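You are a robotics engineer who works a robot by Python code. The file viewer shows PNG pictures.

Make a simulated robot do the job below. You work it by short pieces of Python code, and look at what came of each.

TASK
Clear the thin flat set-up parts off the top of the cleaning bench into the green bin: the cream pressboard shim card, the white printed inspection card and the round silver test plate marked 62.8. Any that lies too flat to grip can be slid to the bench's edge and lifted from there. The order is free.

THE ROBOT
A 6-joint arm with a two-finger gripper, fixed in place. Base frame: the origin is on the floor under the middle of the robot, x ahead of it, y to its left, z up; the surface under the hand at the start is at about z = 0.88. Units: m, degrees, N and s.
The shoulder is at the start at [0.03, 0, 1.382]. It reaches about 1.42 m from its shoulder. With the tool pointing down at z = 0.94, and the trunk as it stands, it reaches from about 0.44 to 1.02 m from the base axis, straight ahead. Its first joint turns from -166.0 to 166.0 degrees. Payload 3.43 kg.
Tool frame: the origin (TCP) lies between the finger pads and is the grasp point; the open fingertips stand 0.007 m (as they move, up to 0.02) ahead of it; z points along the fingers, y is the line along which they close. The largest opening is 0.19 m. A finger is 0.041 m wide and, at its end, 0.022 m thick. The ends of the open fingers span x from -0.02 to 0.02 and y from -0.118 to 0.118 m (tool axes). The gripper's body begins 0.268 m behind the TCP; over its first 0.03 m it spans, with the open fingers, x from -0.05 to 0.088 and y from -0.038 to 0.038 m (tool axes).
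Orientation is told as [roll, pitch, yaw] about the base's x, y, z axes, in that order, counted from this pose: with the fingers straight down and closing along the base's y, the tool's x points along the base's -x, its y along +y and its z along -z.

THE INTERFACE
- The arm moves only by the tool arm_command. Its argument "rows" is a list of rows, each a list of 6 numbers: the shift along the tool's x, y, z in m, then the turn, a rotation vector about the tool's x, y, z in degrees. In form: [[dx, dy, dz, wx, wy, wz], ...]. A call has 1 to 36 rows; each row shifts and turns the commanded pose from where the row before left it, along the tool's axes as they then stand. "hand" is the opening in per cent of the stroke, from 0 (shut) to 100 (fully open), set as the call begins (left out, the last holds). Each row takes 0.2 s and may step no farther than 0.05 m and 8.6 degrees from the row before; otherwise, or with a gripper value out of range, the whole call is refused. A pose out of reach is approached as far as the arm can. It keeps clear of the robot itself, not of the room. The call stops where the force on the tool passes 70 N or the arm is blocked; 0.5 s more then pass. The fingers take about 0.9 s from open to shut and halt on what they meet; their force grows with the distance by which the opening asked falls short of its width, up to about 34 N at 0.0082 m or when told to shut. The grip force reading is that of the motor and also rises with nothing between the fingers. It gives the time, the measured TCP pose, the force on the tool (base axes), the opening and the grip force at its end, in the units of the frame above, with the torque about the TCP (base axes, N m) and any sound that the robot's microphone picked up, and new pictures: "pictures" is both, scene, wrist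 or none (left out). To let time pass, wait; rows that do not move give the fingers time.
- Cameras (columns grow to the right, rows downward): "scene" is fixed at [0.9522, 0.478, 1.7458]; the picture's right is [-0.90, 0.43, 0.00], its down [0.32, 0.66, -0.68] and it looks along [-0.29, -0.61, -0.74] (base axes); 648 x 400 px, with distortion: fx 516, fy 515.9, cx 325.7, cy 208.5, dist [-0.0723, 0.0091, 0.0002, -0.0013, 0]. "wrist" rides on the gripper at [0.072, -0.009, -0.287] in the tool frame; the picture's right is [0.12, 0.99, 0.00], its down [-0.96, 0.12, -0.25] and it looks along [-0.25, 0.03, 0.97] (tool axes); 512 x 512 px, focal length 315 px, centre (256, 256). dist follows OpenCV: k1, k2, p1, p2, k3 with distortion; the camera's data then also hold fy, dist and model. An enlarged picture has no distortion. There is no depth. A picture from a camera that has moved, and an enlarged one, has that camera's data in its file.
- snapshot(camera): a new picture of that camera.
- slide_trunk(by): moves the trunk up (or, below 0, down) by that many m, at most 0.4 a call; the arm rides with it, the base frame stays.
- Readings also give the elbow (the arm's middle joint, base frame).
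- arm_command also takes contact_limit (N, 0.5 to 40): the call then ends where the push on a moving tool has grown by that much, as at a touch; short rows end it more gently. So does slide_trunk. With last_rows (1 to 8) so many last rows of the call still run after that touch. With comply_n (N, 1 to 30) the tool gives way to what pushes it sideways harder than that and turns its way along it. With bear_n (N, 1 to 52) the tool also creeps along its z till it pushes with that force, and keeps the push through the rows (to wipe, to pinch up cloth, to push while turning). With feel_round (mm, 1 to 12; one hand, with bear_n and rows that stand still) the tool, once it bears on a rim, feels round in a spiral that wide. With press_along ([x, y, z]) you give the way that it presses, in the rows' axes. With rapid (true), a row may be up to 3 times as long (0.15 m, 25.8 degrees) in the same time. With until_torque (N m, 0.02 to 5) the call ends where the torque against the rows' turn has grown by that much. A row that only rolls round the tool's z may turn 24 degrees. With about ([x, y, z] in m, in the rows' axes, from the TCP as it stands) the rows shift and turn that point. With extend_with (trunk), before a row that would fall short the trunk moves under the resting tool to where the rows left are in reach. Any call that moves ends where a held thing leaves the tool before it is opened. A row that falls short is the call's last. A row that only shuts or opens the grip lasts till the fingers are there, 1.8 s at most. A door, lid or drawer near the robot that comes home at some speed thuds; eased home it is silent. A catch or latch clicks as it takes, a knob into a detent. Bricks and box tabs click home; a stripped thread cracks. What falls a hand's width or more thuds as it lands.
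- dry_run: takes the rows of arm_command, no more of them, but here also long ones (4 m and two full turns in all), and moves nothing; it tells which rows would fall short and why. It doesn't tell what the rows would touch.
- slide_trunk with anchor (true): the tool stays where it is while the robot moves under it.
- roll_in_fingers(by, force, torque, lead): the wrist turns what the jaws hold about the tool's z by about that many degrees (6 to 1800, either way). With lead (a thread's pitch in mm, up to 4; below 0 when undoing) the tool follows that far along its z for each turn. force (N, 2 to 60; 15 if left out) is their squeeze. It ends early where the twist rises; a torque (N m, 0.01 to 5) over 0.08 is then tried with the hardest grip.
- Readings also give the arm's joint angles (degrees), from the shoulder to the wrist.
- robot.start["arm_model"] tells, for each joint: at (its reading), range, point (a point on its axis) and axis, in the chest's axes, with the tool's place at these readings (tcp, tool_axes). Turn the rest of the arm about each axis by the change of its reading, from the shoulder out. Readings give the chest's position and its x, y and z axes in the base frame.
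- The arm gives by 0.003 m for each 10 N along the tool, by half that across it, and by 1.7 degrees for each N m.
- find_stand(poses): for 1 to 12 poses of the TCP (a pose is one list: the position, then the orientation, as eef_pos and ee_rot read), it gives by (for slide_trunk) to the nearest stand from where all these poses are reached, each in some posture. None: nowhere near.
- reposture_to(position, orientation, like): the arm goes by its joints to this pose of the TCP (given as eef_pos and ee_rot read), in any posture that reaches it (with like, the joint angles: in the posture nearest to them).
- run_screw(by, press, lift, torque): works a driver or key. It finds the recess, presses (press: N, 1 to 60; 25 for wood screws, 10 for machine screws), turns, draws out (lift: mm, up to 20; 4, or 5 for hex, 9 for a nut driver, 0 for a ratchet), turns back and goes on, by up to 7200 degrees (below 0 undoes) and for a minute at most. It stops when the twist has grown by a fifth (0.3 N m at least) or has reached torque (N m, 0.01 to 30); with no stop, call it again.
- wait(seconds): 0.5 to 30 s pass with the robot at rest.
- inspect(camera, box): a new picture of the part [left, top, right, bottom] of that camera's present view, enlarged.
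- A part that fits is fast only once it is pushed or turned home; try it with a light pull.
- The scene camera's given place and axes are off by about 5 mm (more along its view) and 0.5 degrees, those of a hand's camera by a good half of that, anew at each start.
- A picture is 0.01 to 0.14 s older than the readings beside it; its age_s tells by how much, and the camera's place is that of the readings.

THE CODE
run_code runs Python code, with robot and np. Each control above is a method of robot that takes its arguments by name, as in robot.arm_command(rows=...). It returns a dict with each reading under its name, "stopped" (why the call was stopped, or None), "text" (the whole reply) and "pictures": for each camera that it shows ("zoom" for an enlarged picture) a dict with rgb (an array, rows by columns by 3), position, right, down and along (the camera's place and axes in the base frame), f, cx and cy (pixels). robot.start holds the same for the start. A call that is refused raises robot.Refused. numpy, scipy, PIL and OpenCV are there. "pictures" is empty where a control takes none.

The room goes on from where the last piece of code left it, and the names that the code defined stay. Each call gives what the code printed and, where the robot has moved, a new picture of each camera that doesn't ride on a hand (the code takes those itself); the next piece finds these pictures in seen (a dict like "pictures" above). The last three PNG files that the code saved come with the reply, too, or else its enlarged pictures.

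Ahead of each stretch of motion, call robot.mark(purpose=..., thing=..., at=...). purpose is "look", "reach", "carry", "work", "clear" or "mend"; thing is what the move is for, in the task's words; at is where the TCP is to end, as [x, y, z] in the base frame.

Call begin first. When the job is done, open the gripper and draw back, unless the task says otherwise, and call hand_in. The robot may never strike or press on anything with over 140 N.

Request:
begin()

```text
The code runs in /workdir/runs/start0.
clock: 0.0
eef_pos: [0.716, -0.0631, 1.2179]
ee_rot: [0.0, 0.2, 0.0]
wrist_force: [0.1, 0.3, -0.1]
torque: [0.0, 0.0, -0.02]
finger_gap: 0.1901
grasp_force: 0.1
joint angles: [5.4, 29.2, 0.0, 97.9, 0.0, 53.0, -5.4]
elbow: [0.3446, -0.03, 1.8572]
trunk travel left (down, up): [-0.359, 0.081]
chest position: [0.002, 0.0012, 1.3804]
chest axes: [[1.0, -0.0001, -0.0009], [0.0001, 1.0, 0.0], [0.0009, 0.0, 1.0]]
at 0 s; pictures: scene
```

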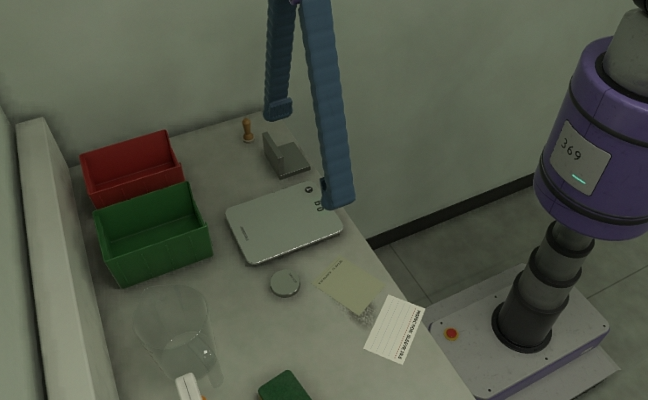

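```python
from PIL import Image
import cv2
print({k:v for k,v in robot.start.items() if k not in('pictures',)})
s=robot.snapshot(camera='scene'); w=robot.snapshot(camera='wrist')
print(s['pictures'].keys(), {k:v for k,v in s['pictures']['scene'].items() if k!='rgb'})
print({k:v for k,v in w['pictures']['wrist'].items() if k!='rgb'})
S0=s['pictures']['scene'];W0=w['pictures']['wrist']
Image.fromarray(S0['rgb']).resize((1296,800),Image.LANCZOS).save('s.png')
Image.fromarray(W0['rgb']).resize((1024,1024),Image.LANCZOS).save('w.png')
z=robot.inspect(camera='scene',box=[250,230,460,390]);Z0=z['pictures']['zoom']
print({k:v for k,v in Z0.items() if k!='rgb'},Z0['rgb'].shape)
Image.fromarray(Z0['rgb']).save('z.png')
```

```text
{'stopped': None, 'text': 'clock: 0.0\neef_pos: [0.716, -0.0631, 1.2179]\nee_rot: [0.0, 0.2, 0.0]\nwrist_force: [0.1, 0.3, -0.1]\ntorque: [0.0, 0.0, -0.02]\nfinger_gap: 0.1901\ngrasp_force: 0.1\njoint angles: [5.4, 29.2, 0.0, 97.9, 0.0, 53.0, -5.4]\nelbow: [0.3446, -0.03, 1.8572]\ntrunk travel left (down, up): [-0.359, 0.081]\nchest position: [0.002, 0.0012, 1.3804]\nchest axes: [[1.0, -0.0001, -0.0009], [0.0001, 1.0, 0.0], [0.0009, 0.0, 1.0]]', 'clock': 0.0, 'eef_pos': [0.716, -0.0631, 1.2179], 'ee_rot': [0.0, 0.2, 0.0], 'wrist_force': [0.1, 0.3, -0.1], 'torque': [0.0, 0.0, -0.02], 'finger_gap': 0.1901, 'grasp_force': 0.1, 'joint angles': [5.4, 29.2, 0.0, 97.9, 0.0, 53.0, -5.4], 'elbow': [0.3446, -0.03, 1.8572], 'trunk travel left (down, up)': [-0.359, 0.081], 'chest position': [0.002, 0.0012, 1.3804], 'chest axes': [[1.0, -0.0001, -0.0009], [0.0001, 1.0, 0.0], [0.0009, 0.0, 1.0]], 'arm_model': {'at': [5.37, 29.15, 0.0, 97.88, 0.0, 52.98, -5.37], 'range': [[-164.0, 164.0], [-84.0, 118.0], [0.0, 0.0], [2.0, 147.0], [-164.0, 164.0], [-115.0, 115.0], [-172.0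, 172.0]], 'point': [[0.029, 0.0, -0.1765], [0.0288, 0.0, 0.0015], [0.1116, -0.0078, 0.1509], [0.344, -0.0297, 0.4777], [0.4804, -0.0425, 0.4309], [0.7129, -0.0644, 0.255], [0.713, -0.0644, 0.185]], 'axis': [[0.0009, 0.0, -1.0], [0.0936, 0.9956, 0.0001], [0.0, 0.0, 0.0], [0.0936, 0.9956, 0.0001], [0.7954, -0.0747, -0.6015], [0.0936, 0.9956, 0.0], [0.0008, 0.0, -1.0]], 'slides': [False, False, False, False, False, False, False], 'tcp': [0.7133, -0.0644, -0.16], 'tool_axes': [[-1.0, 0.0, -0.0008], [0.0, 1.0, 0.0], [0.0008, 0.0, -1.0]]}}
dict_keys(['scene']) {'position': array([0.9522, 0.478 , 1.7458]), 'right': array([-0.902 ,  0.4317,  0.    ]), 'down': array([ 0.3178,  0.664 , -0.6769]), 'along': array([-0.2922, -0.6106, -0.7361]), 'f': 516.0, 'cx': 325.7, 'cy': 208.5, 'fy': 515.9, 'dist': array([-0.0723,  0.0091,  0.0002, -0.0013,  0.    ]), 'model': 'radial', 'age_s': 0.111}
{'position': array([ 0.6437, -0.0735,  1.5043]), 'right': array([-1.183e-01,  9.930e-01, -2.000e-04]), 'down': array([0.9626, 0.1147, 0.2454]), 'along': array([ 0.2438,  0.0288, -0.9694]), 'f': 315.1, 'cx': 256.0, 'cy': 256.0, 'age_s': 0.13}
{'position': array([0.9522, 0.478 , 1.7458]), 'right': array([-0.902 ,  0.4317,  0.    ]), 'down': array([ 0.3178,  0.664 , -0.6769]), 'along': array([-0.2922, -0.6106, -0.7361]), 'f': 1261.6, 'cx': 250.4, 'cy': -52.7, 'age_s': 0.111} (398, 648, 3)
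at 0 s; pictures: s.png, w.png, z.png
```

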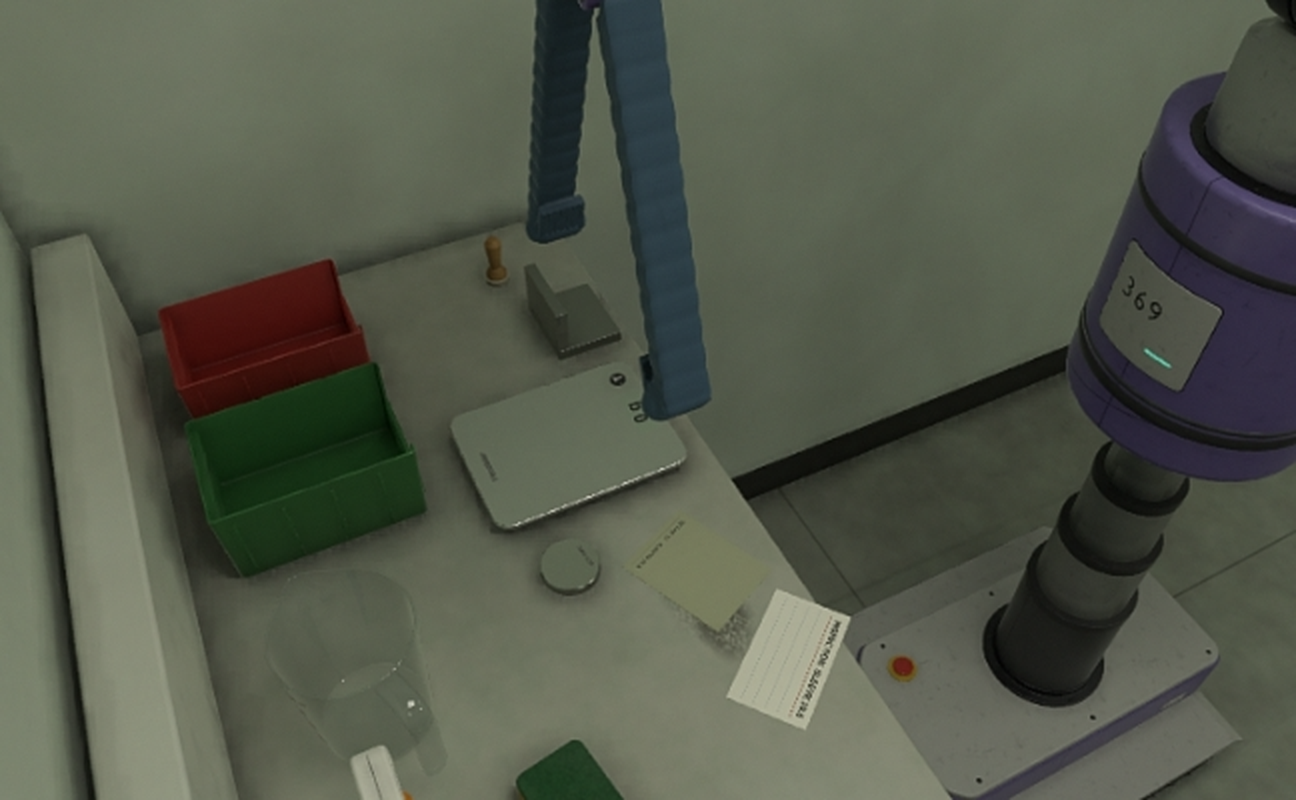

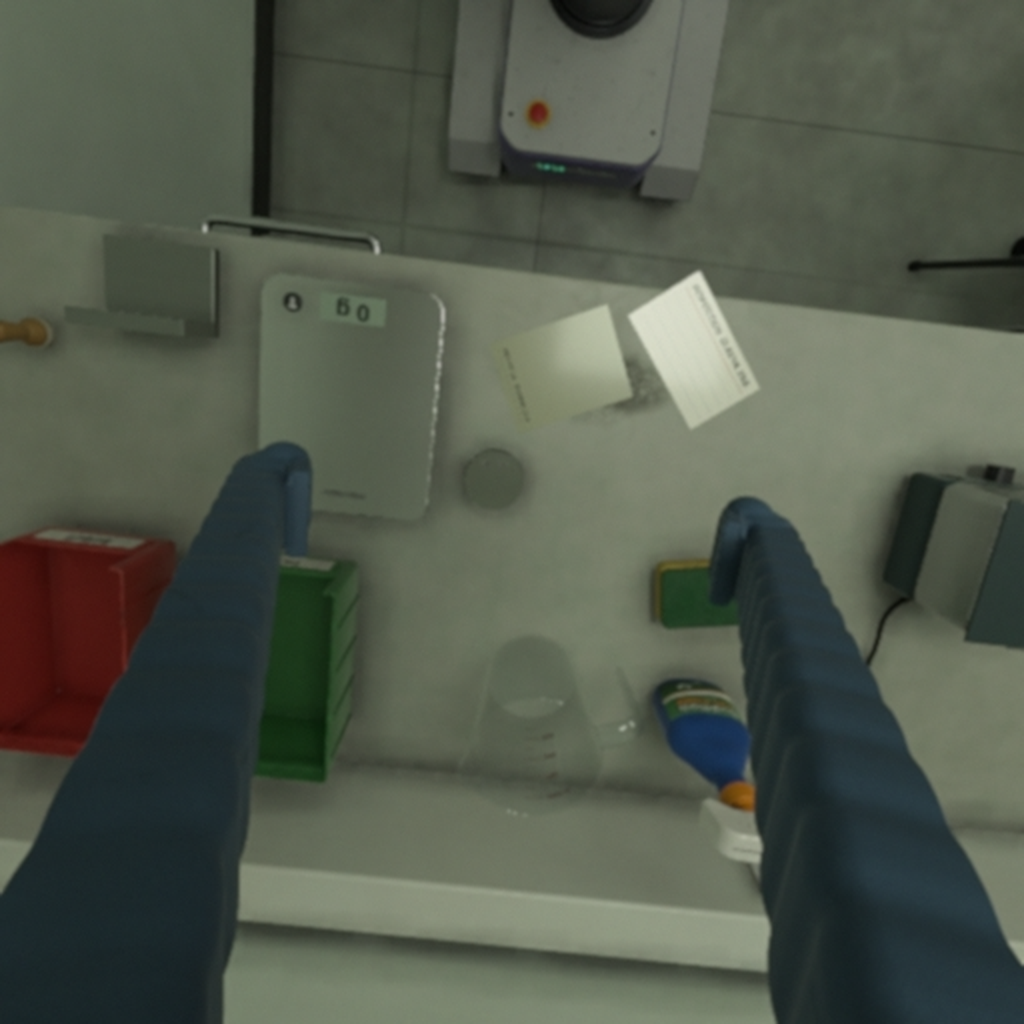

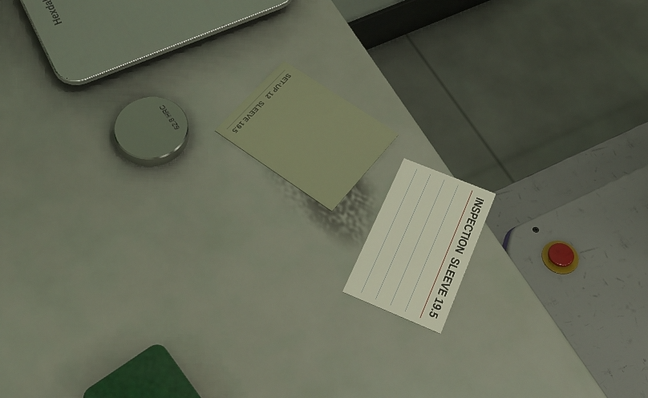

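```python
def zoom(cam,box,name,scale=1):
    z=robot.inspect(camera=cam,box=box)['pictures']['zoom']
    im=Image.fromarray(z['rgb'])
    if scale!=1: im=im.resize((im.width*scale,im.height*scale),Image.LANCZOS)
    im.save(name); print(name,z['rgb'].shape,z['f'],z['cx'],z['cy']); return z
Za=zoom('scene',[255,260,325,305],'a.png',2)
Zb=zoom('scene',[305,250,435,370],'b.png',2)
Zc=zoom('wrist',[220,115,390,285],'c.png',2)
```

```text
a.png (398, 648, 3) 4537.0 638.7 -453.5
b.png (398, 648, 3) 1685.8 177.2 -135.9
c.png (512, 512, 3) 948.9 108.4 424.7
at 0 s; pictures: a.png, b.png, c.png
```

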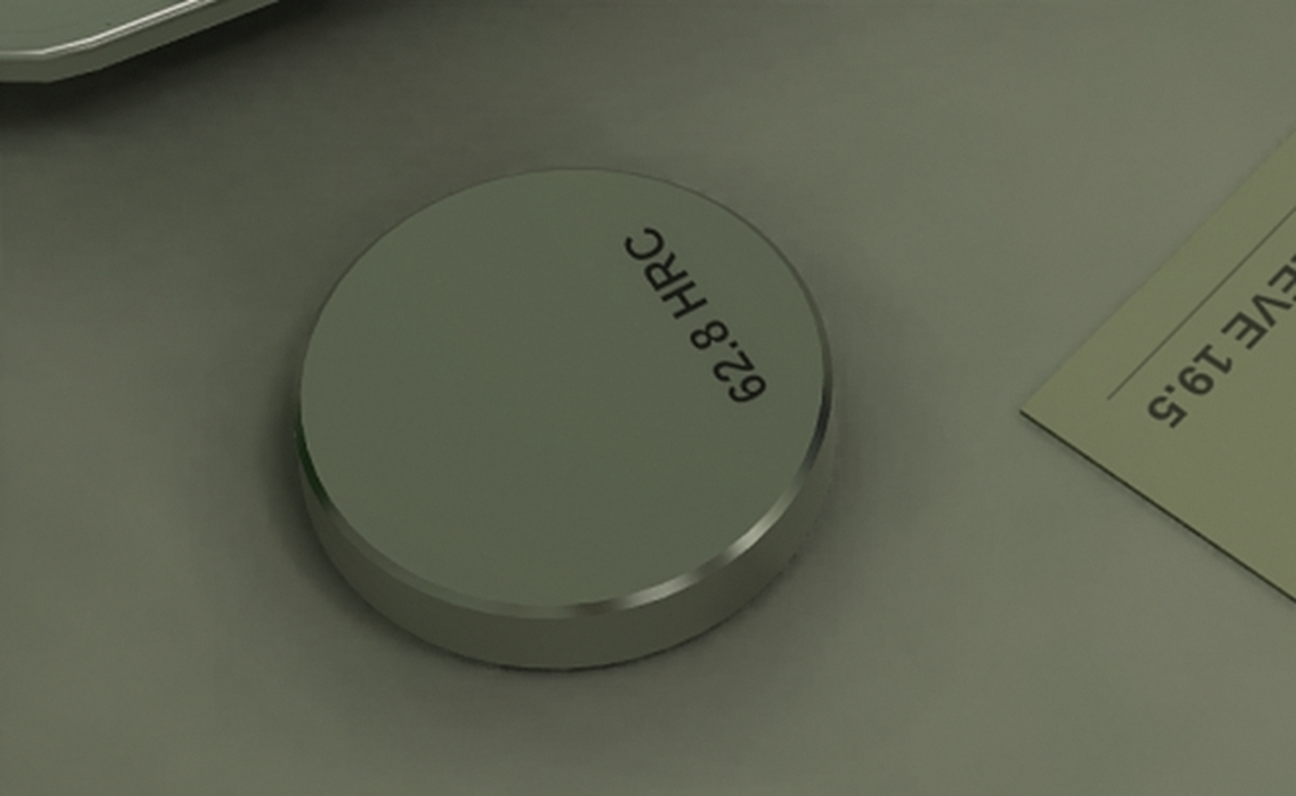

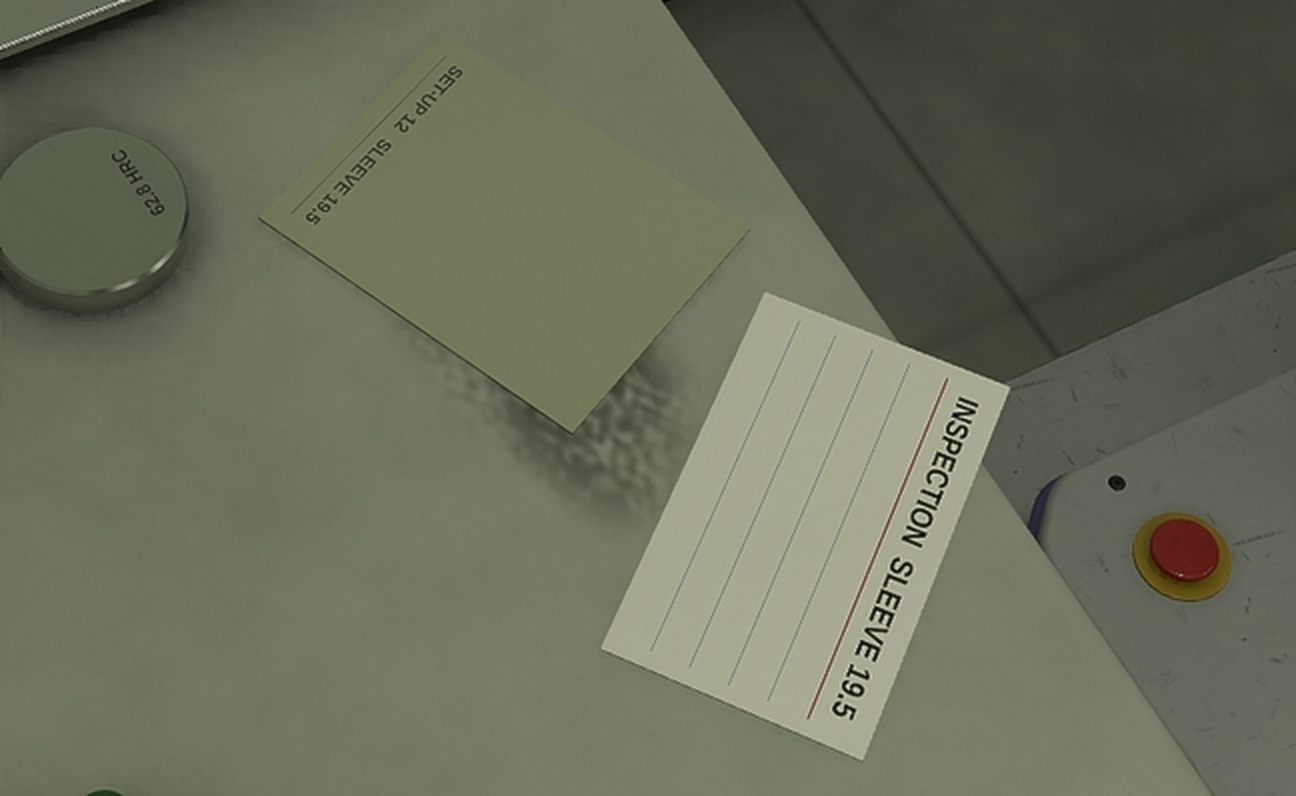

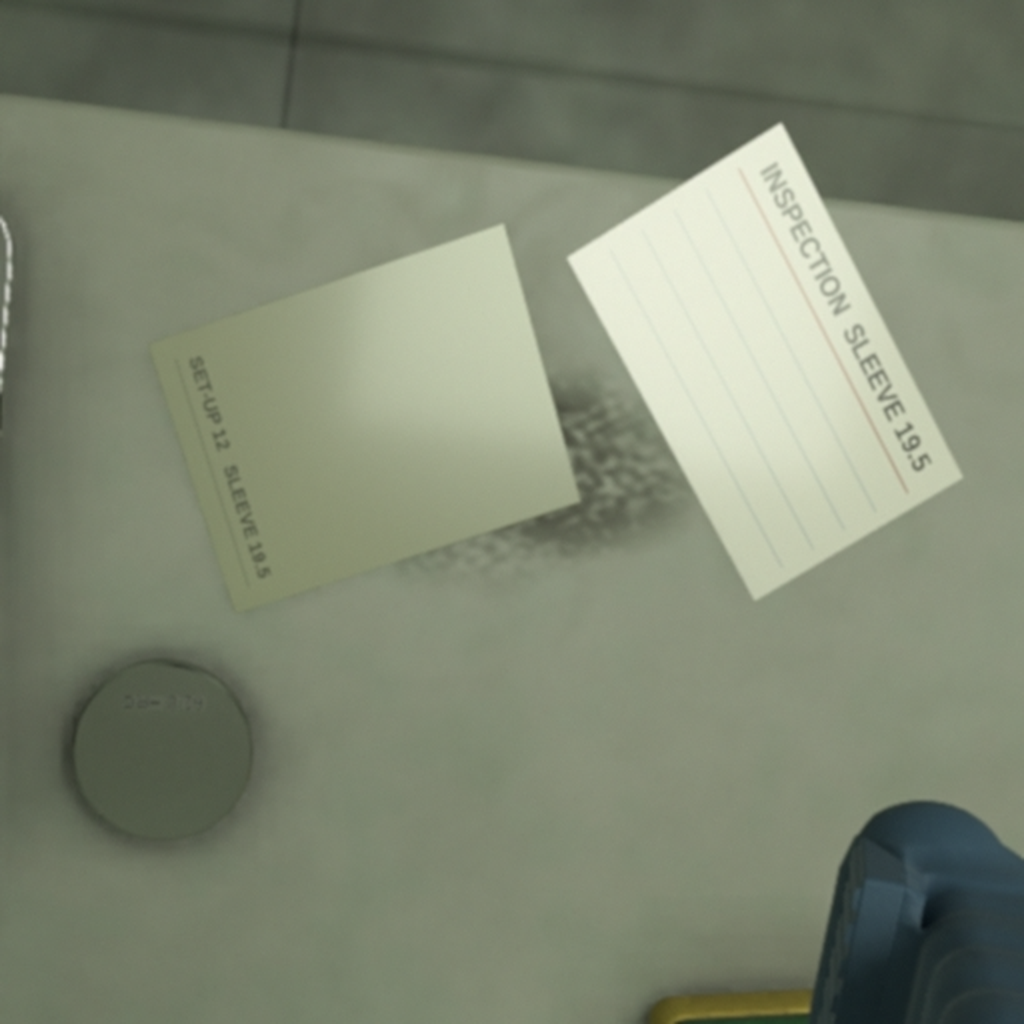

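```python
np.set_printoptions(precision=4,suppress=True)
def ray(P,u,v,sc=1):
    u=(u+0.5)/sc-0.5; v=(v+0.5)/sc-0.5
    if 'dist' in P and P.get('dist') is not None:
        K=np.array([[P['f'],0,P['cx']],[0,P.get('fy',P['f']),P['cy']],[0,0,1]])
        x,y=cv2.undistortPoints(np.array([[[u,v]]],float),K,np.array(P['dist']))[0,0]
    else: x=(u-P['cx'])/P['f'];y=(v-P['cy'])/P['f']
    d=np.array(P['along'])+x*np.array(P['right'])+y*np.array(P['down'])
    return np.array(P['position']),d/np.linalg.norm(d)
def onz(P,u,v,z,sc=1):
    o,d=ray(P,u,v,sc);return o+d*(z-o[2])/d[2]
def tri(*rs):
    A=np.zeros((3,3));b=np.zeros(3)
    for o,d in rs:
        M=np.eye(3)-np.outer(d,d);A+=M;b+=M@o
    p=np.linalg.solve(A,b)
    return p,[round(float(np.linalg.norm(np.cross(p-o,d))),4) for o,d in rs]
def proj(P,p,sc=1):
    q=np.array(p)-P['position'];x=q@P['right']/(q@P['along']);y=q@P['down']/(q@P['along'])
    if 'dist' in P:
        k1,k2,p1,p2,k3=P['dist'];r=x*x+y*y;f=1+k1*r+k2*r*r
        x,y=x*f+2*p1*x*y+p2*(r+2*x*x),y*f+p1*(r+2*y*y)+2*p2*x*y
    return np.array([(P['f']*x+P['cx']+.5)*sc-.5,(P['f']*y+P['cy']+.5)*sc-.5])
pairs={'s1':((445,33),(150,345)),'s2':((750,229),(504,224)),'s3':((573,432),(581,501)),'s4':((259,217),(238,612)),
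'w1':((766,292),(567,258)),'w2':((1010,386),(781,122)),'w3':((863,760),(963,477)),'w4':((601,648),(756,601))}
for k,(a,b) in pairs.items():
    print(k,*tri(ray(Zb,*a,2),ray(Zc,*b,2)),onz(Zb,*a,.88,2),onz(Zc,*b,.88,2))
print('plate',*tri(ray(Za,563,388,2),ray(Zc,163,749,2)))
for a in[(665,0),(897,342),(985,465),(1213,795)]:print('edge s',onz(Zb,*a,.88,2))
for a in[(0,94),(680,179),(830,199),(1023,222)]:print('edge w',onz(Zc,*a,.88,2))
Zd=zoom('scene',[70,120,230,300],'a.png',2)
Ze=zoom('wrist',[0,240,200,440],'b.png',2)
Zf=zoom('scene',[240,70,380,220],'c.png',2)
```

```text
s1 [ 0.6418 -0.0969  0.8934] [0.0033, 0.0033] [ 0.6398 -0.1075  0.88  ] [ 0.6388 -0.0958  0.88  ]
s2 [0.5922 0.0077 0.892 ] [0.0021, 0.0021] [0.5892 0.0004 0.88  ] [0.5893 0.0103 0.88  ]
s3 [0.6726 0.0454 0.8893] [0.0024, 0.0024] [0.6717 0.0397 0.88  ] [0.6709 0.0483 0.88  ]
s4 [ 0.7223 -0.0601  0.8897] [0.0043, 0.0043] [ 0.7233 -0.0687  0.88  ] [ 0.7198 -0.0577  0.88  ]
w1 [0.5994 0.0289 0.8914] [0.0017, 0.0017] [0.5963 0.0222 0.88  ] [0.597  0.0315 0.88  ]
w2 [0.5521 0.0873 0.8914] [0.001, 0.001] [0.5478 0.0818 0.88  ] [0.5495 0.0907 0.88  ]
w3 [0.6497 0.1665 0.8867] [0.0012, 0.0012] [0.6484 0.1636 0.88  ] [0.6487 0.1697 0.88  ]
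w4 [0.6972 0.1077 0.8872] [0.002, 0.002] [0.697  0.1037 0.88  ] [0.696  0.1108 0.88  ]
plate [ 0.7691 -0.0796  0.8968] [0.0048, 0.0048]
edge s [ 0.5693 -0.0887  0.88  ]
edge s [0.5699 0.0544 0.88  ]
edge s [0.5689 0.101  0.88  ]
edge s [0.5683 0.2131 0.88  ]
edge w [ 0.57   -0.1499  0.88  ]
edge w [0.5696 0.0627 0.88  ]
edge w [0.5699 0.1102 0.88  ]
edge w [0.5695 0.1716 0.88  ]
a.png (398, 648, 3) 1119.0 710.1 195.6
b.png (512, 512, 3) 806.6 655.4 41.0
c.png (398, 648, 3) 1359.3 365.4 367.4
at 0 s; pictures: a.png, b.png, c.png
```

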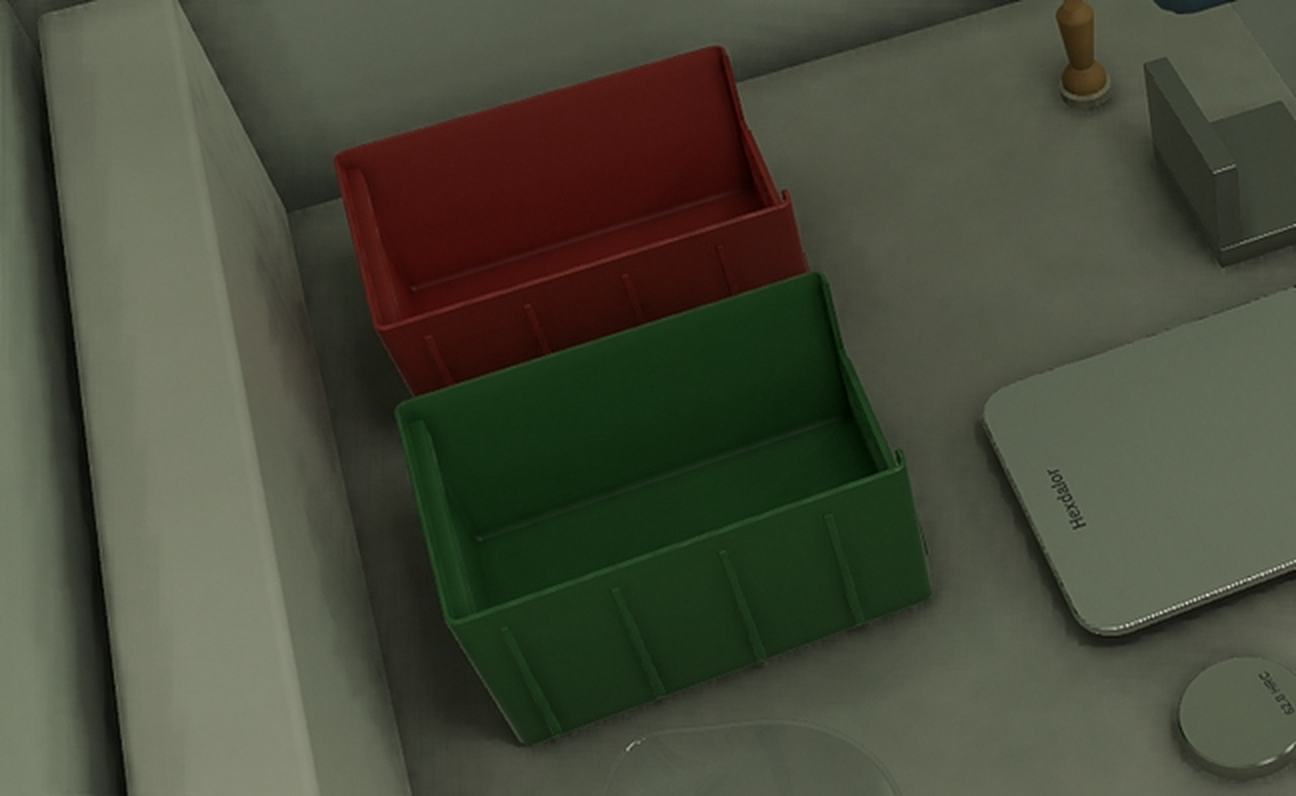

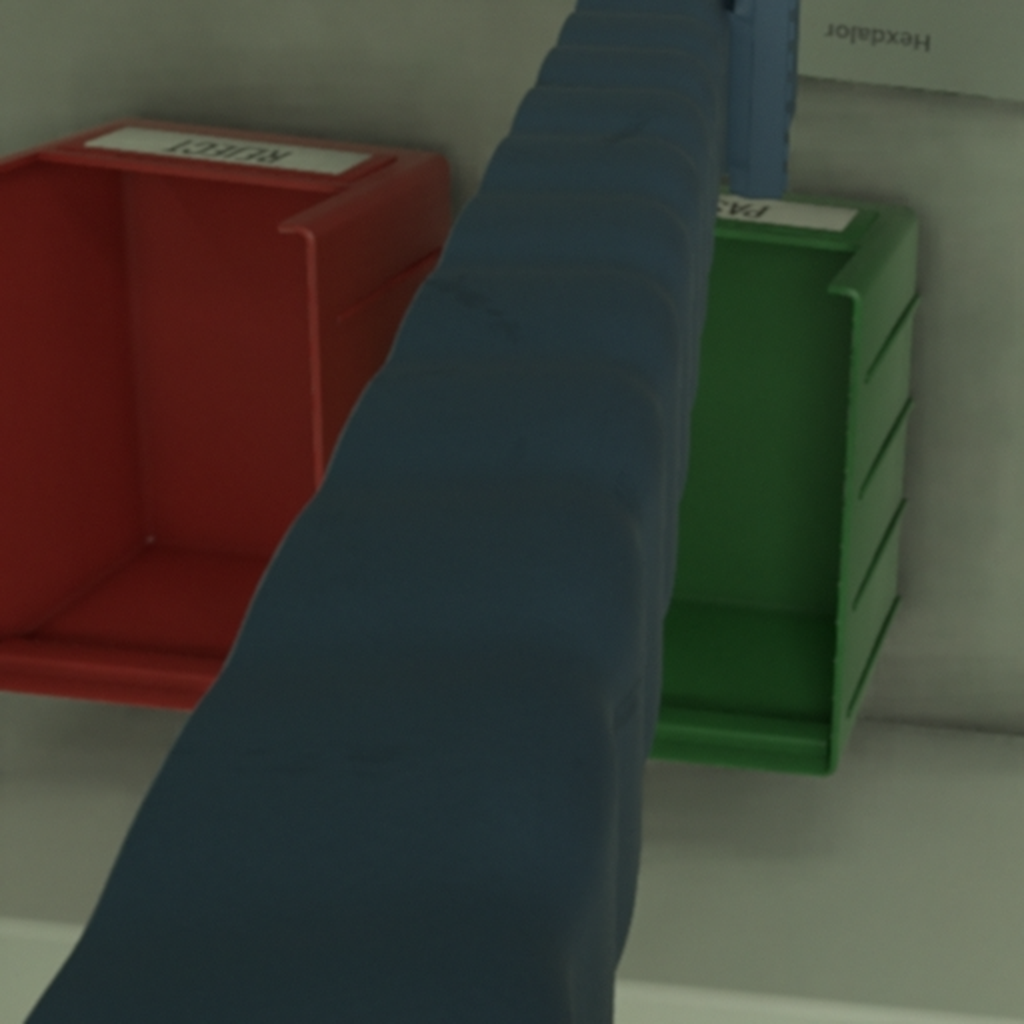

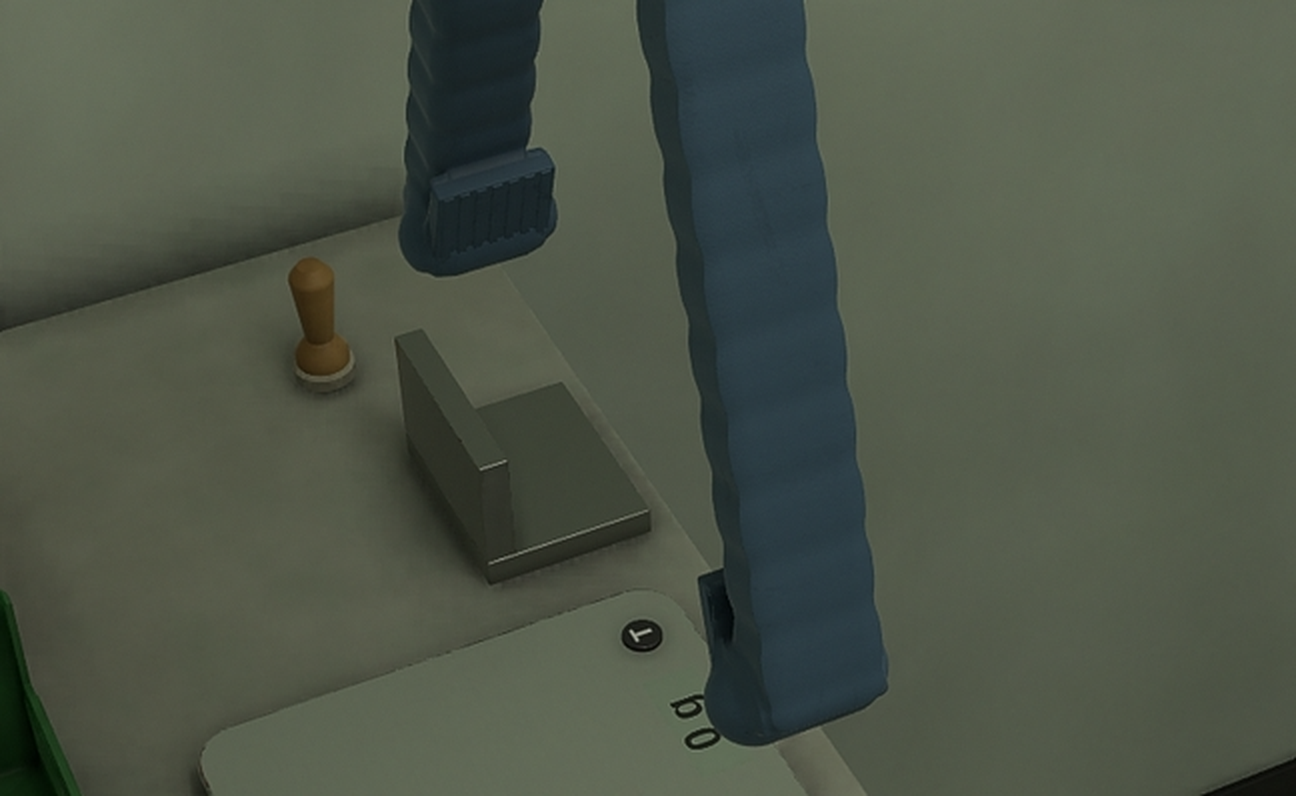

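```python
for k,(a,b) in {'front+y top':((903,467),(856,292)),'back+y top':((452,623),(832,771)),'front+y bottom':((931,596),(917,212))}.items():
    print(k,*tri(ray(Zd,*a,2),ray(Ze,*b,2)))
for zt in(0.99,1.0):
  print(zt,[onz(Zd,*a,zt,2) for a in[(903,467),(452,623),(397,406),(824,271)]])
print([onz(Zd,*a,.885,2) for a in[(931,596),(522,744),(480,540),(843,417)]])
print('plate dia',np.linalg.norm(onz(Zc,73,749,.895,2)-onz(Zc,253,749,.895,2)),onz(Zc,163,749,.895,2))
print('scale',[onz(W0,*a,.905,2) for a in[(445,300),(425,518),(262,280)]])
print('jug',onz(W0,530,676,.885,2),onz(W0,530,760,1.03,2))
print('stand',onz(W0,912,266,0,2),onz(W0,1023,260,0.05,2))
print('wall',onz(W0,272,100,0,2),onz(S0,900,430,0,2))
print('splash',onz(W0,600,790,.885,2),tri(ray(W0,300,868,2),ray(S0,170,700,2)))
print('handle',[onz(W0,*a,.78,2) for a in[(205,220),(378,240)]])
Zg=zoom('scene',[255,88,305,128],'a.png',2)
Zh=zoom('wrist',[100,205,185,290],'b.png',2)
Zi=zoom('scene',[305,168,370,215],'c.png',2)
```

```text
front+y top [ 0.8744 -0.2102  0.98  ] [0.0065, 0.0065]
back+y top [ 1.0729 -0.2113  0.9752] [0.0068, 0.0068]
front+y bottom [ 0.8769 -0.2107  0.8863] [0.0063, 0.0063]
0.99 [array([ 0.8796, -0.2073,  0.99  ]), array([ 1.0751, -0.2054,  0.99  ]), array([ 1.0772, -0.3425,  0.99  ]), array([ 0.8778, -0.3447,  0.99  ])]
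1.0 [array([ 0.8806, -0.1983,  1.    ]), array([ 1.0735, -0.1963,  1.    ]), array([ 1.0755, -0.3317,  1.    ]), array([ 0.8788, -0.3338,  1.    ])]
[array([ 0.8812, -0.2173,  0.885 ]), array([ 1.0748, -0.2161,  0.885 ]), array([ 1.0712, -0.3465,  0.885 ]), array([ 0.8877, -0.349 ,  0.885 ])]
plate dia 0.05882455633739317 [ 0.7653 -0.077   0.895 ]
scale [array([ 0.6049, -0.1397,  0.905 ]), array([ 0.8101, -0.1405,  0.905 ]), array([ 0.6073, -0.3043,  0.905 ])]
jug [ 0.9789 -0.0146  0.885 ] [ 0.9798 -0.0184  1.03  ]
stand [0.3505 0.7925 0.    ] [0.32   0.9986 0.05  ]
wall [ 0.1896 -0.6396  0.    ] [-0.2353 -0.6905  0.    ]
splash [1.1119 0.0826 0.885 ] (array([ 1.2009, -0.1931,  0.8767]), [0.0704, 0.0704])
handle [array([ 0.5466, -0.4138,  0.78  ]), array([ 0.5446, -0.2302,  0.78  ])]
a.png (398, 648, 3) 5068.4 774.3 1189.8
b.png (512, 512, 3) 1897.8 939.7 307.2
c.png (398, 648, 3) 4359.2 224.1 342.7
at 0 s; pictures: a.png, b.png, c.png
```

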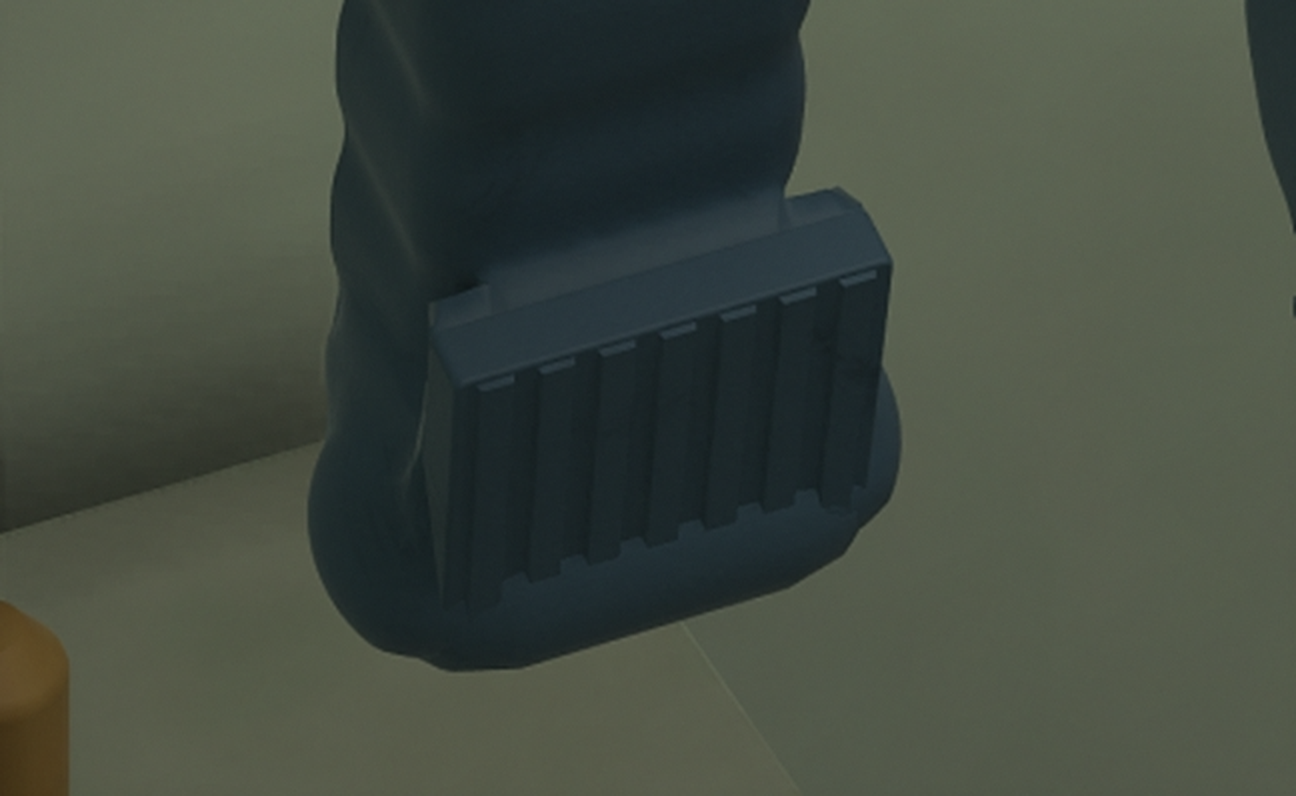

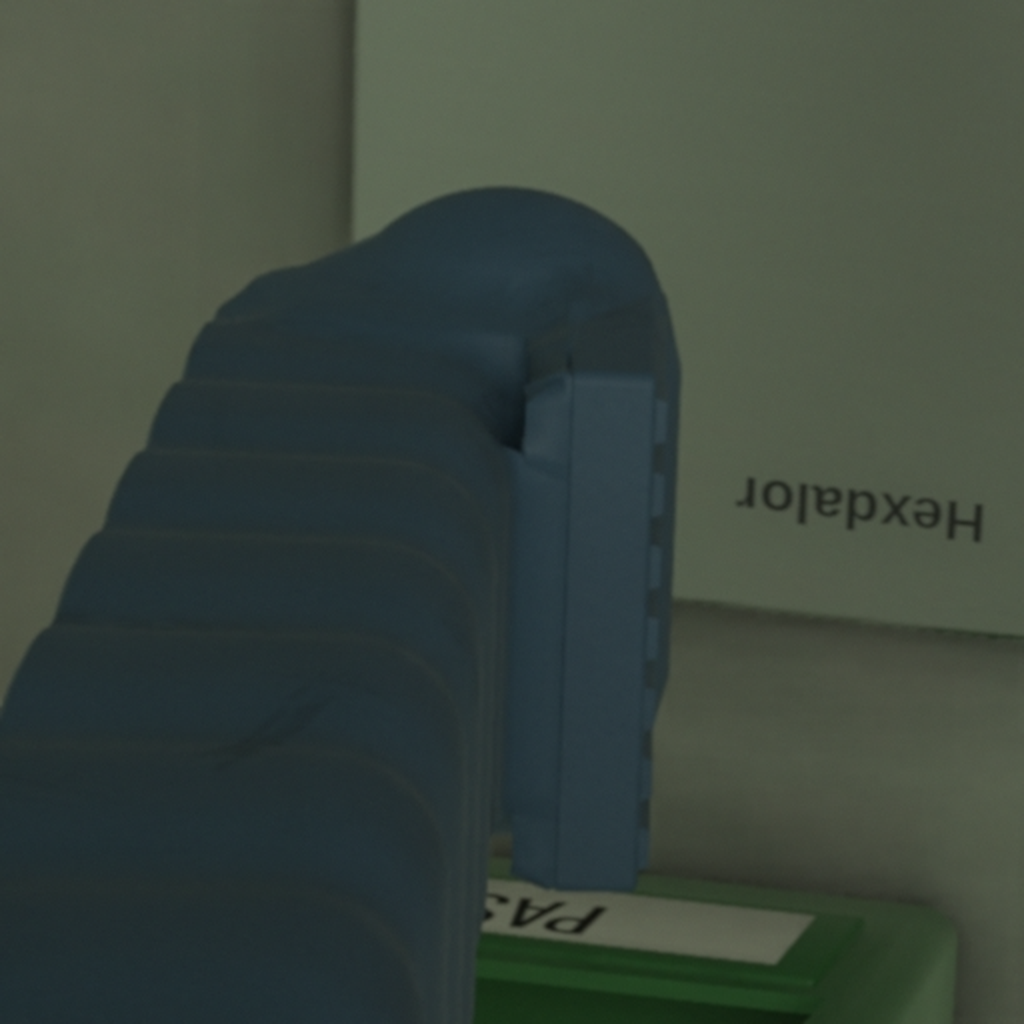

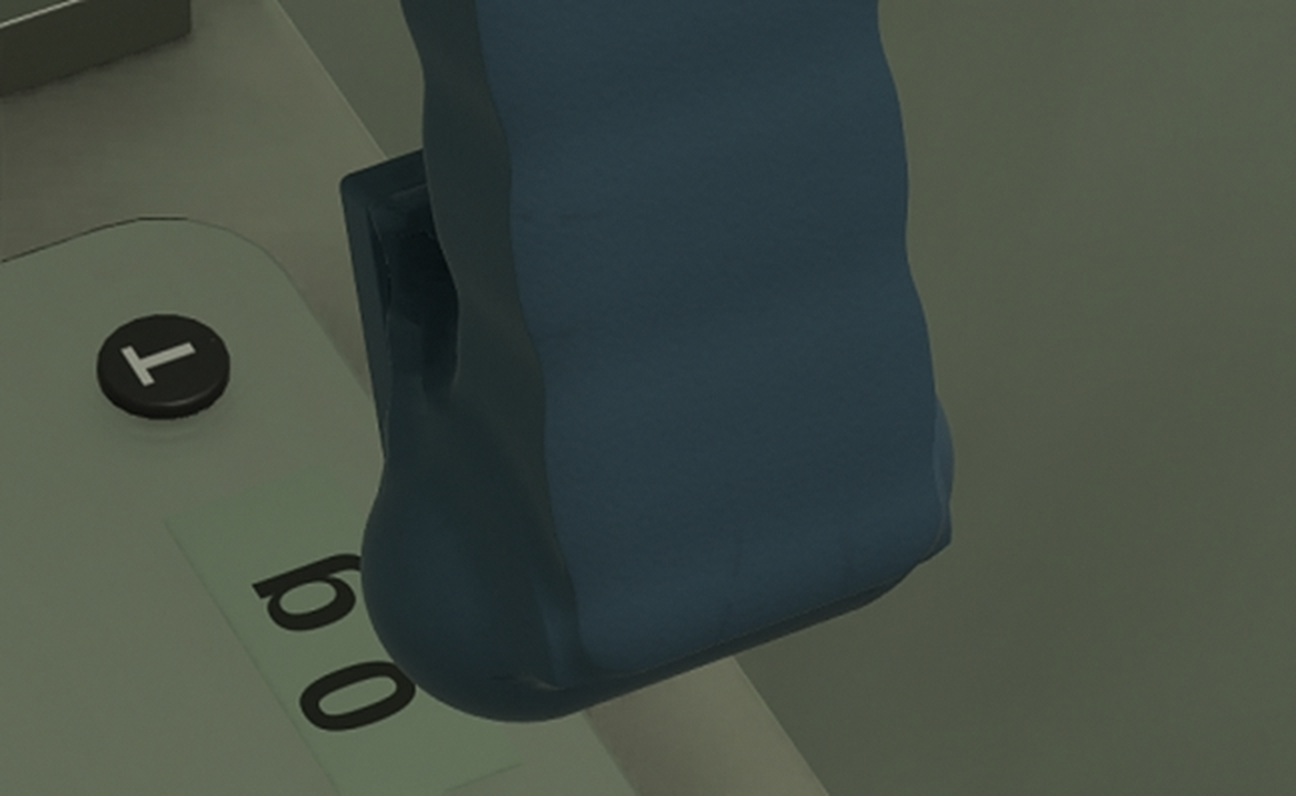

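```python
from scipy.spatial.transform import Rotation as Rot, Slerp, RotationSpline
from scipy.optimize import least_squares
from scipy.ndimage import gaussian_filter1d
R0=np.diag([-1.,1,-1])
def Rof(rpy): return Rot.from_euler('xyz',rpy,degrees=True).as_matrix()@R0
def rpyof(R): return Rot.from_matrix(R@R0.T).as_euler('xyz',degrees=True)
def Raz(az,down):
    # fingers point to azimuth az, 'down' degrees below level; tool x level
    a,d=np.radians([az,down]); z=np.array([np.cos(a)*np.cos(d),np.sin(a)*np.cos(d),-np.sin(d)])
    x=np.array([np.sin(a),-np.cos(a),0]); return np.c_[x,np.cross(z,x),z]
last=robot.start
def cur(): return np.array(last['eef_pos']),Rof(last['ee_rot'])
def plan(wps,start=None,step=0.045,ang=7.8,blend=0.9,ramp=2.5):
    p,R=start if start is not None else cur()
    P=[np.array(p,float)];Rs=[R]
    for q,Q in wps: P.append(np.array(q,float));Rs.append(Rs[-1] if Q is None else Q)
    L=[max(np.linalg.norm(P[i+1]-P[i])/step,np.degrees(Rot.from_matrix(Rs[i].T@Rs[i+1]).magnitude())/ang,1e-3) for i in range(len(P)-1)]
    s=np.r_[0,np.cumsum(L)];T=s[-1]
    pad=ramp*blend; t=np.arange(-pad-3,T+pad+3,0.02); tc=np.clip(t,0,T)
    pp=np.c_[[np.interp(tc,s,np.array(P)[:,k]) for k in range(3)]].T
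    qq=Slerp(s,Rot.from_matrix(Rs))(tc).as_quat()
    for i in range(1,len(qq)):
        if qq[i]@qq[i-1]<0: qq[i]*=-1
    pp=gaussian_filter1d(pp,blend/0.02,axis=0,mode='nearest',truncate=2.0);qq=gaussian_filter1d(qq,blend/0.02,axis=0,mode='nearest',truncate=2.0)
    n=int(np.ceil(T+2.6*blend)); ts=np.linspace(-1.3*blend,T+1.3*blend,n+1)[1:]
    idx=np.searchsorted(t,ts)
    poses=[(pp[i],Rot.from_quat(qq[i]).as_matrix()) for i in idx]; poses[-1]=(P[-1],Rs[-1])
    rows=[]
    for q,Q in poses:
        rows.append([*(R.T@(q-p)),*Rot.from_matrix(R.T@Q).as_rotvec(degrees=True)]);p,R=q,Q
    return [[float(v) for v in r] for r in rows],poses
def rep(r):
    print({k:r.get(k) for k in('clock','eef_pos','ee_rot','wrist_force','torque','finger_gap','grasp_force','joint angles','stopped')})
    for l in r['text'].split('\n'):
        if l.split(':')[0] not in('clock','eef_pos','ee_rot','wrist_force','torque','finger_gap','grasp_force','joint angles','elbow','trunk travel left (down, up)','chest position','chest axes'): print('  >',l)
def cmd(rows,**k):
    global last
    last=robot.arm_command(rows=rows,**k);rep(last);return last
def go(wps,step=0.045,ang=7.8,blend=0.9,**k):
    rows,_=plan(wps,step=step,ang=ang,blend=blend);print(len(rows),'rows');return cmd(rows,**k)
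def brow(d,R=None):
    R=cur()[1] if R is None else R
    return [*map(float,R.T@np.array(d)),0,0,0]
AM=robot.start['arm_model'];CH=np.array(robot.start['chest position'])
def fk(q):
    T=np.eye(4);pts=[]
    for i in range(7):
        a=np.array(AM['axis'][i]);p=np.array(AM['point'][i]);pts.append((T@np.r_[p,1])[:3]+CH)
        if np.linalg.norm(a)<.5: continue
        M=np.eye(4);M[:3,:3]=Rot.from_rotvec(a*np.radians(q[i]-AM['at'][i])).as_matrix();M[:3,3]=p-M[:3,:3]@p;T=T@M
    return (T@np.r_[AM['tcp'],1])[:3]+CH,T[:3,:3]@np.array(AM['tool_axes']).T,pts
def ik(p,R,q0):
    f=lambda q:(lambda a:np.r_[a[0]-p,0.3*Rot.from_matrix(a[1].T@R).as_rotvec(),1e-6*(q-q0)])(fk(q))
    r=least_squares(f,np.array(q0,float));return r.x,np.linalg.norm(r.fun[:6])
def sim(poses,q0=None,every=3):
    q=np.array(last['joint angles'] if q0 is None else q0,float)
    for i,(p,R) in enumerate(poses):
        q1,e=ik(p,R,q);pts=fk(q1)[2]
        if i%every==0 or i==len(poses)-1: print(i,p.round(3),q1.round(0),'dq',abs(q1-q).max().round(0),'e',round(e,3),'elb',pts[3].round(2),'wr',pts[5].round(2))
        q=q1
    return q
print(rpyof(Raz(0,90)),rpyof(Raz(-50,90)),rpyof(Raz(-50,0)))
rows,poses=plan([([.765,-.077,.96],Raz(-10,90))]);q=sim(poses);print(robot.dry_run(rows=rows)['text'])
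rows,poses=plan([([.93,-.279,1.04],Raz(-10,90)),([.93,-.279,.91],None)],start=poses[-1]);q=sim(poses,q)
rows,poses=plan([([.6,-.03,.93],Raz(-50,90))],start=poses[-1]);q=sim(poses,q,20)
rows,poses=plan([([.52,.08,.95],Raz(-50,40)),([.49,.14,.885],Raz(-50,0)),([.537,.09,.885],None)],start=poses[-1]);q=sim(poses,q,2)
print(robot.find_stand(poses=[[.537,.09,.885,*rpyof(Raz(-50,0))],[.49,.14,.885,*rpyof(Raz(-50,0))],[.537,-.01,.885,*rpyof(Raz(-55,0))],[.93,-.279,1.04,0,0,80],[.93,-.279,.91,0,0,80]])['text'])
```

```text
[ 0.  0. 90.] [-0.  0. 40.] [-90.   0.  40.]
0 [ 0.717 -0.063  1.212] [ 5. 30.  0. 98. -0. 53. -7.] dq 2.0 e 0.0 elb [ 0.35 -0.03  1.85] wr [ 0.72 -0.06  1.63]
3 [ 0.729 -0.067  1.15 ] [  6.  34.   0.  99.  -0.  47. -27.] dq 8.0 e 0.0 elb [ 0.39 -0.03  1.83] wr [ 0.73 -0.07  1.56]
6 [ 0.743 -0.071  1.076] [  6.  40.   0.  99.  -0.  41. -50.] dq 8.0 e 0.0 elb [ 0.43 -0.04  1.79] wr [ 0.74 -0.07  1.49]
9 [ 0.757 -0.075  1.003] [  6.  46.   0.  98.  -0.  36. -72.] dq 8.0 e 0.0 elb [ 0.47 -0.04  1.74] wr [ 0.76 -0.07  1.42]
12 [ 0.765 -0.077  0.96 ] [  6.  50.   0.  97.  -0.  33. -86.] dq 2.0 e 0.0 elb [ 0.5  -0.05  1.71] wr [ 0.76 -0.08  1.38]
every row is in reach
0 [ 0.771 -0.085  0.963] [  7.  51.   0.  96.  -0.  34. -87.] dq 1.0 e 0.0 elb [ 0.5  -0.05  1.71] wr [ 0.77 -0.08  1.38]
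3 [ 0.836 -0.164  0.994] [ 12.  54.   0.  81.  -0.  45. -92.] dq 6.0 e 0.0 elb [ 0.51 -0.1   1.68] wr [ 0.84 -0.16  1.41]
6 [ 0.91  -0.255  1.026] [ 16.  61.   0.  59.  -0.  60. -96.] dq 8.0 e 0.0 elb [ 0.53 -0.14  1.62] wr [ 0.91 -0.25  1.44]
9 [ 0.93  -0.279  0.945] [ 17.  69.   0.  51.  -0.  59. -97.] dq 2.0 e 0.0 elb [ 0.56 -0.16  1.54] wr [ 0.93 -0.28  1.36]
11 [ 0.93  -0.279  0.91 ] [ 17.  72.  -0.  51.  -0.  57. -97.] dq 1.0 e 0.0 elb [ 0.56 -0.16  1.52] wr [ 0.93 -0.28  1.33]
0 [ 0.921 -0.273  0.911] [ 17.  70.  -0.  54.  -0.  56. -96.] dq 3.0 e 0.0 elb [ 0.56 -0.16  1.53] wr [ 0.92 -0.27  1.33]
11 [ 0.6  -0.03  0.93] [  3.  45.   0. 123.  -0.  12. -43.] dq 2.0 e 0.0 elb [ 0.46 -0.02  1.76] wr [ 0.6  -0.03  1.35]
0 [ 0.597 -0.026  0.931] [  2.  44.   0. 125.  -8.  10. -34.] dq 9.0 e 0.0 elb [ 0.46 -0.01  1.76] wr [ 0.59 -0.02  1.35]
2 [ 0.578 -0.     0.935] [  -9.   43.    0.  134. -110.   12.   78.] dq 63.0 e 0.0 elb [0.45 0.06 1.77] wr [0.52 0.07 1.34]
4 [0.554 0.033 0.941] [ -25.   47.   -0.  140. -117.   31.  104.] dq 9.0 e 0.0 elb [0.44 0.19 1.74] wr [0.43 0.18 1.31]
6 [0.531 0.065 0.946] [ -42.   55.    0.  140. -104.   45.  111.] dq 8.0 e 0.0 elb [0.4  0.33 1.67] wr [0.35 0.28 1.25]
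8 [0.514 0.093 0.936] [-55.  66.   0. 133. -87.  56. 112.] dq 8.0 e 0.0 elb [0.34 0.44 1.57] wr [0.29 0.36 1.15]
10 [0.502 0.115 0.912] [-63.  79.  -0. 120. -74.  67. 109.] dq 7.0 e 0.0 elb [0.29 0.51 1.45] wr [0.25 0.42 1.03]
12 [0.5   0.127 0.89 ] [-65.  90.  -0. 107. -66.  80. 106.] dq 6.0 e 0.0 elb [0.27 0.52 1.34] wr [0.23 0.44 0.91]
14 [0.53  0.097 0.885] [-61.  93.   0. 105. -70.  84. 107.] dq 3.0 e 0.0 elb [0.31 0.5  1.31] wr [0.26 0.42 0.89]
15 [0.537 0.09  0.885] [-60.  93.   0. 106. -71.  84. 108.] dq 1.0 e 0.0 elb [0.32 0.49 1.31] wr [0.27 0.41 0.89]
by: 0.0
at 0 s; pictures: scene
```

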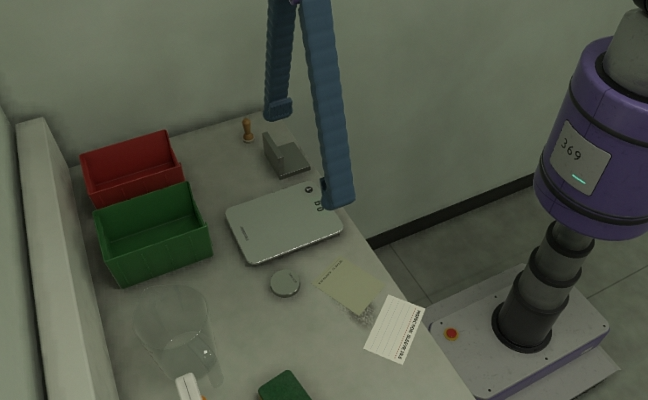

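```python
robot.mark(purpose='reach',thing='round silver test plate',at=[.766,-.077,.903])
r=go([([.766,-.077,.935],Raz(-15,90))],hand=42,pictures='both')
W1=r['pictures']['wrist'];Image.fromarray(W1['rgb']).resize((1024,1024),Image.LANCZOS).save('w.png')
u,v=proj(W1,[.766,-.077,.895]);Zp=zoom('wrist',[int(u-70),int(v-70),int(u+70),int(v+70)],'a.png',2)
Zq=zoom('scene',[235,230,335,305],'b.png',2)
```

```text
12 rows
{'clock': 3.5, 'eef_pos': [0.7661, -0.079, 0.9365], 'ee_rot': [-0.3, -0.3, 74.8], 'wrist_force': [0.1, -0.4, 1.1], 'torque': [0.01, -0.02, -0.03], 'finger_gap': 0.0794, 'grasp_force': 0.2, 'joint angles': [6.3, 51.8, 0.0, 97.0, 0.5, 30.8, -81.5], 'stopped': None}
  > joints allow a turn about the tool's z of: [250.0, -90.0]
a.png (512, 512, 3) 1152.3 256.0 285.3
b.png (398, 648, 3) 2723.2 539.5 -113.7
at 4 s; pictures: scene, w.png, a.png, b.png
```

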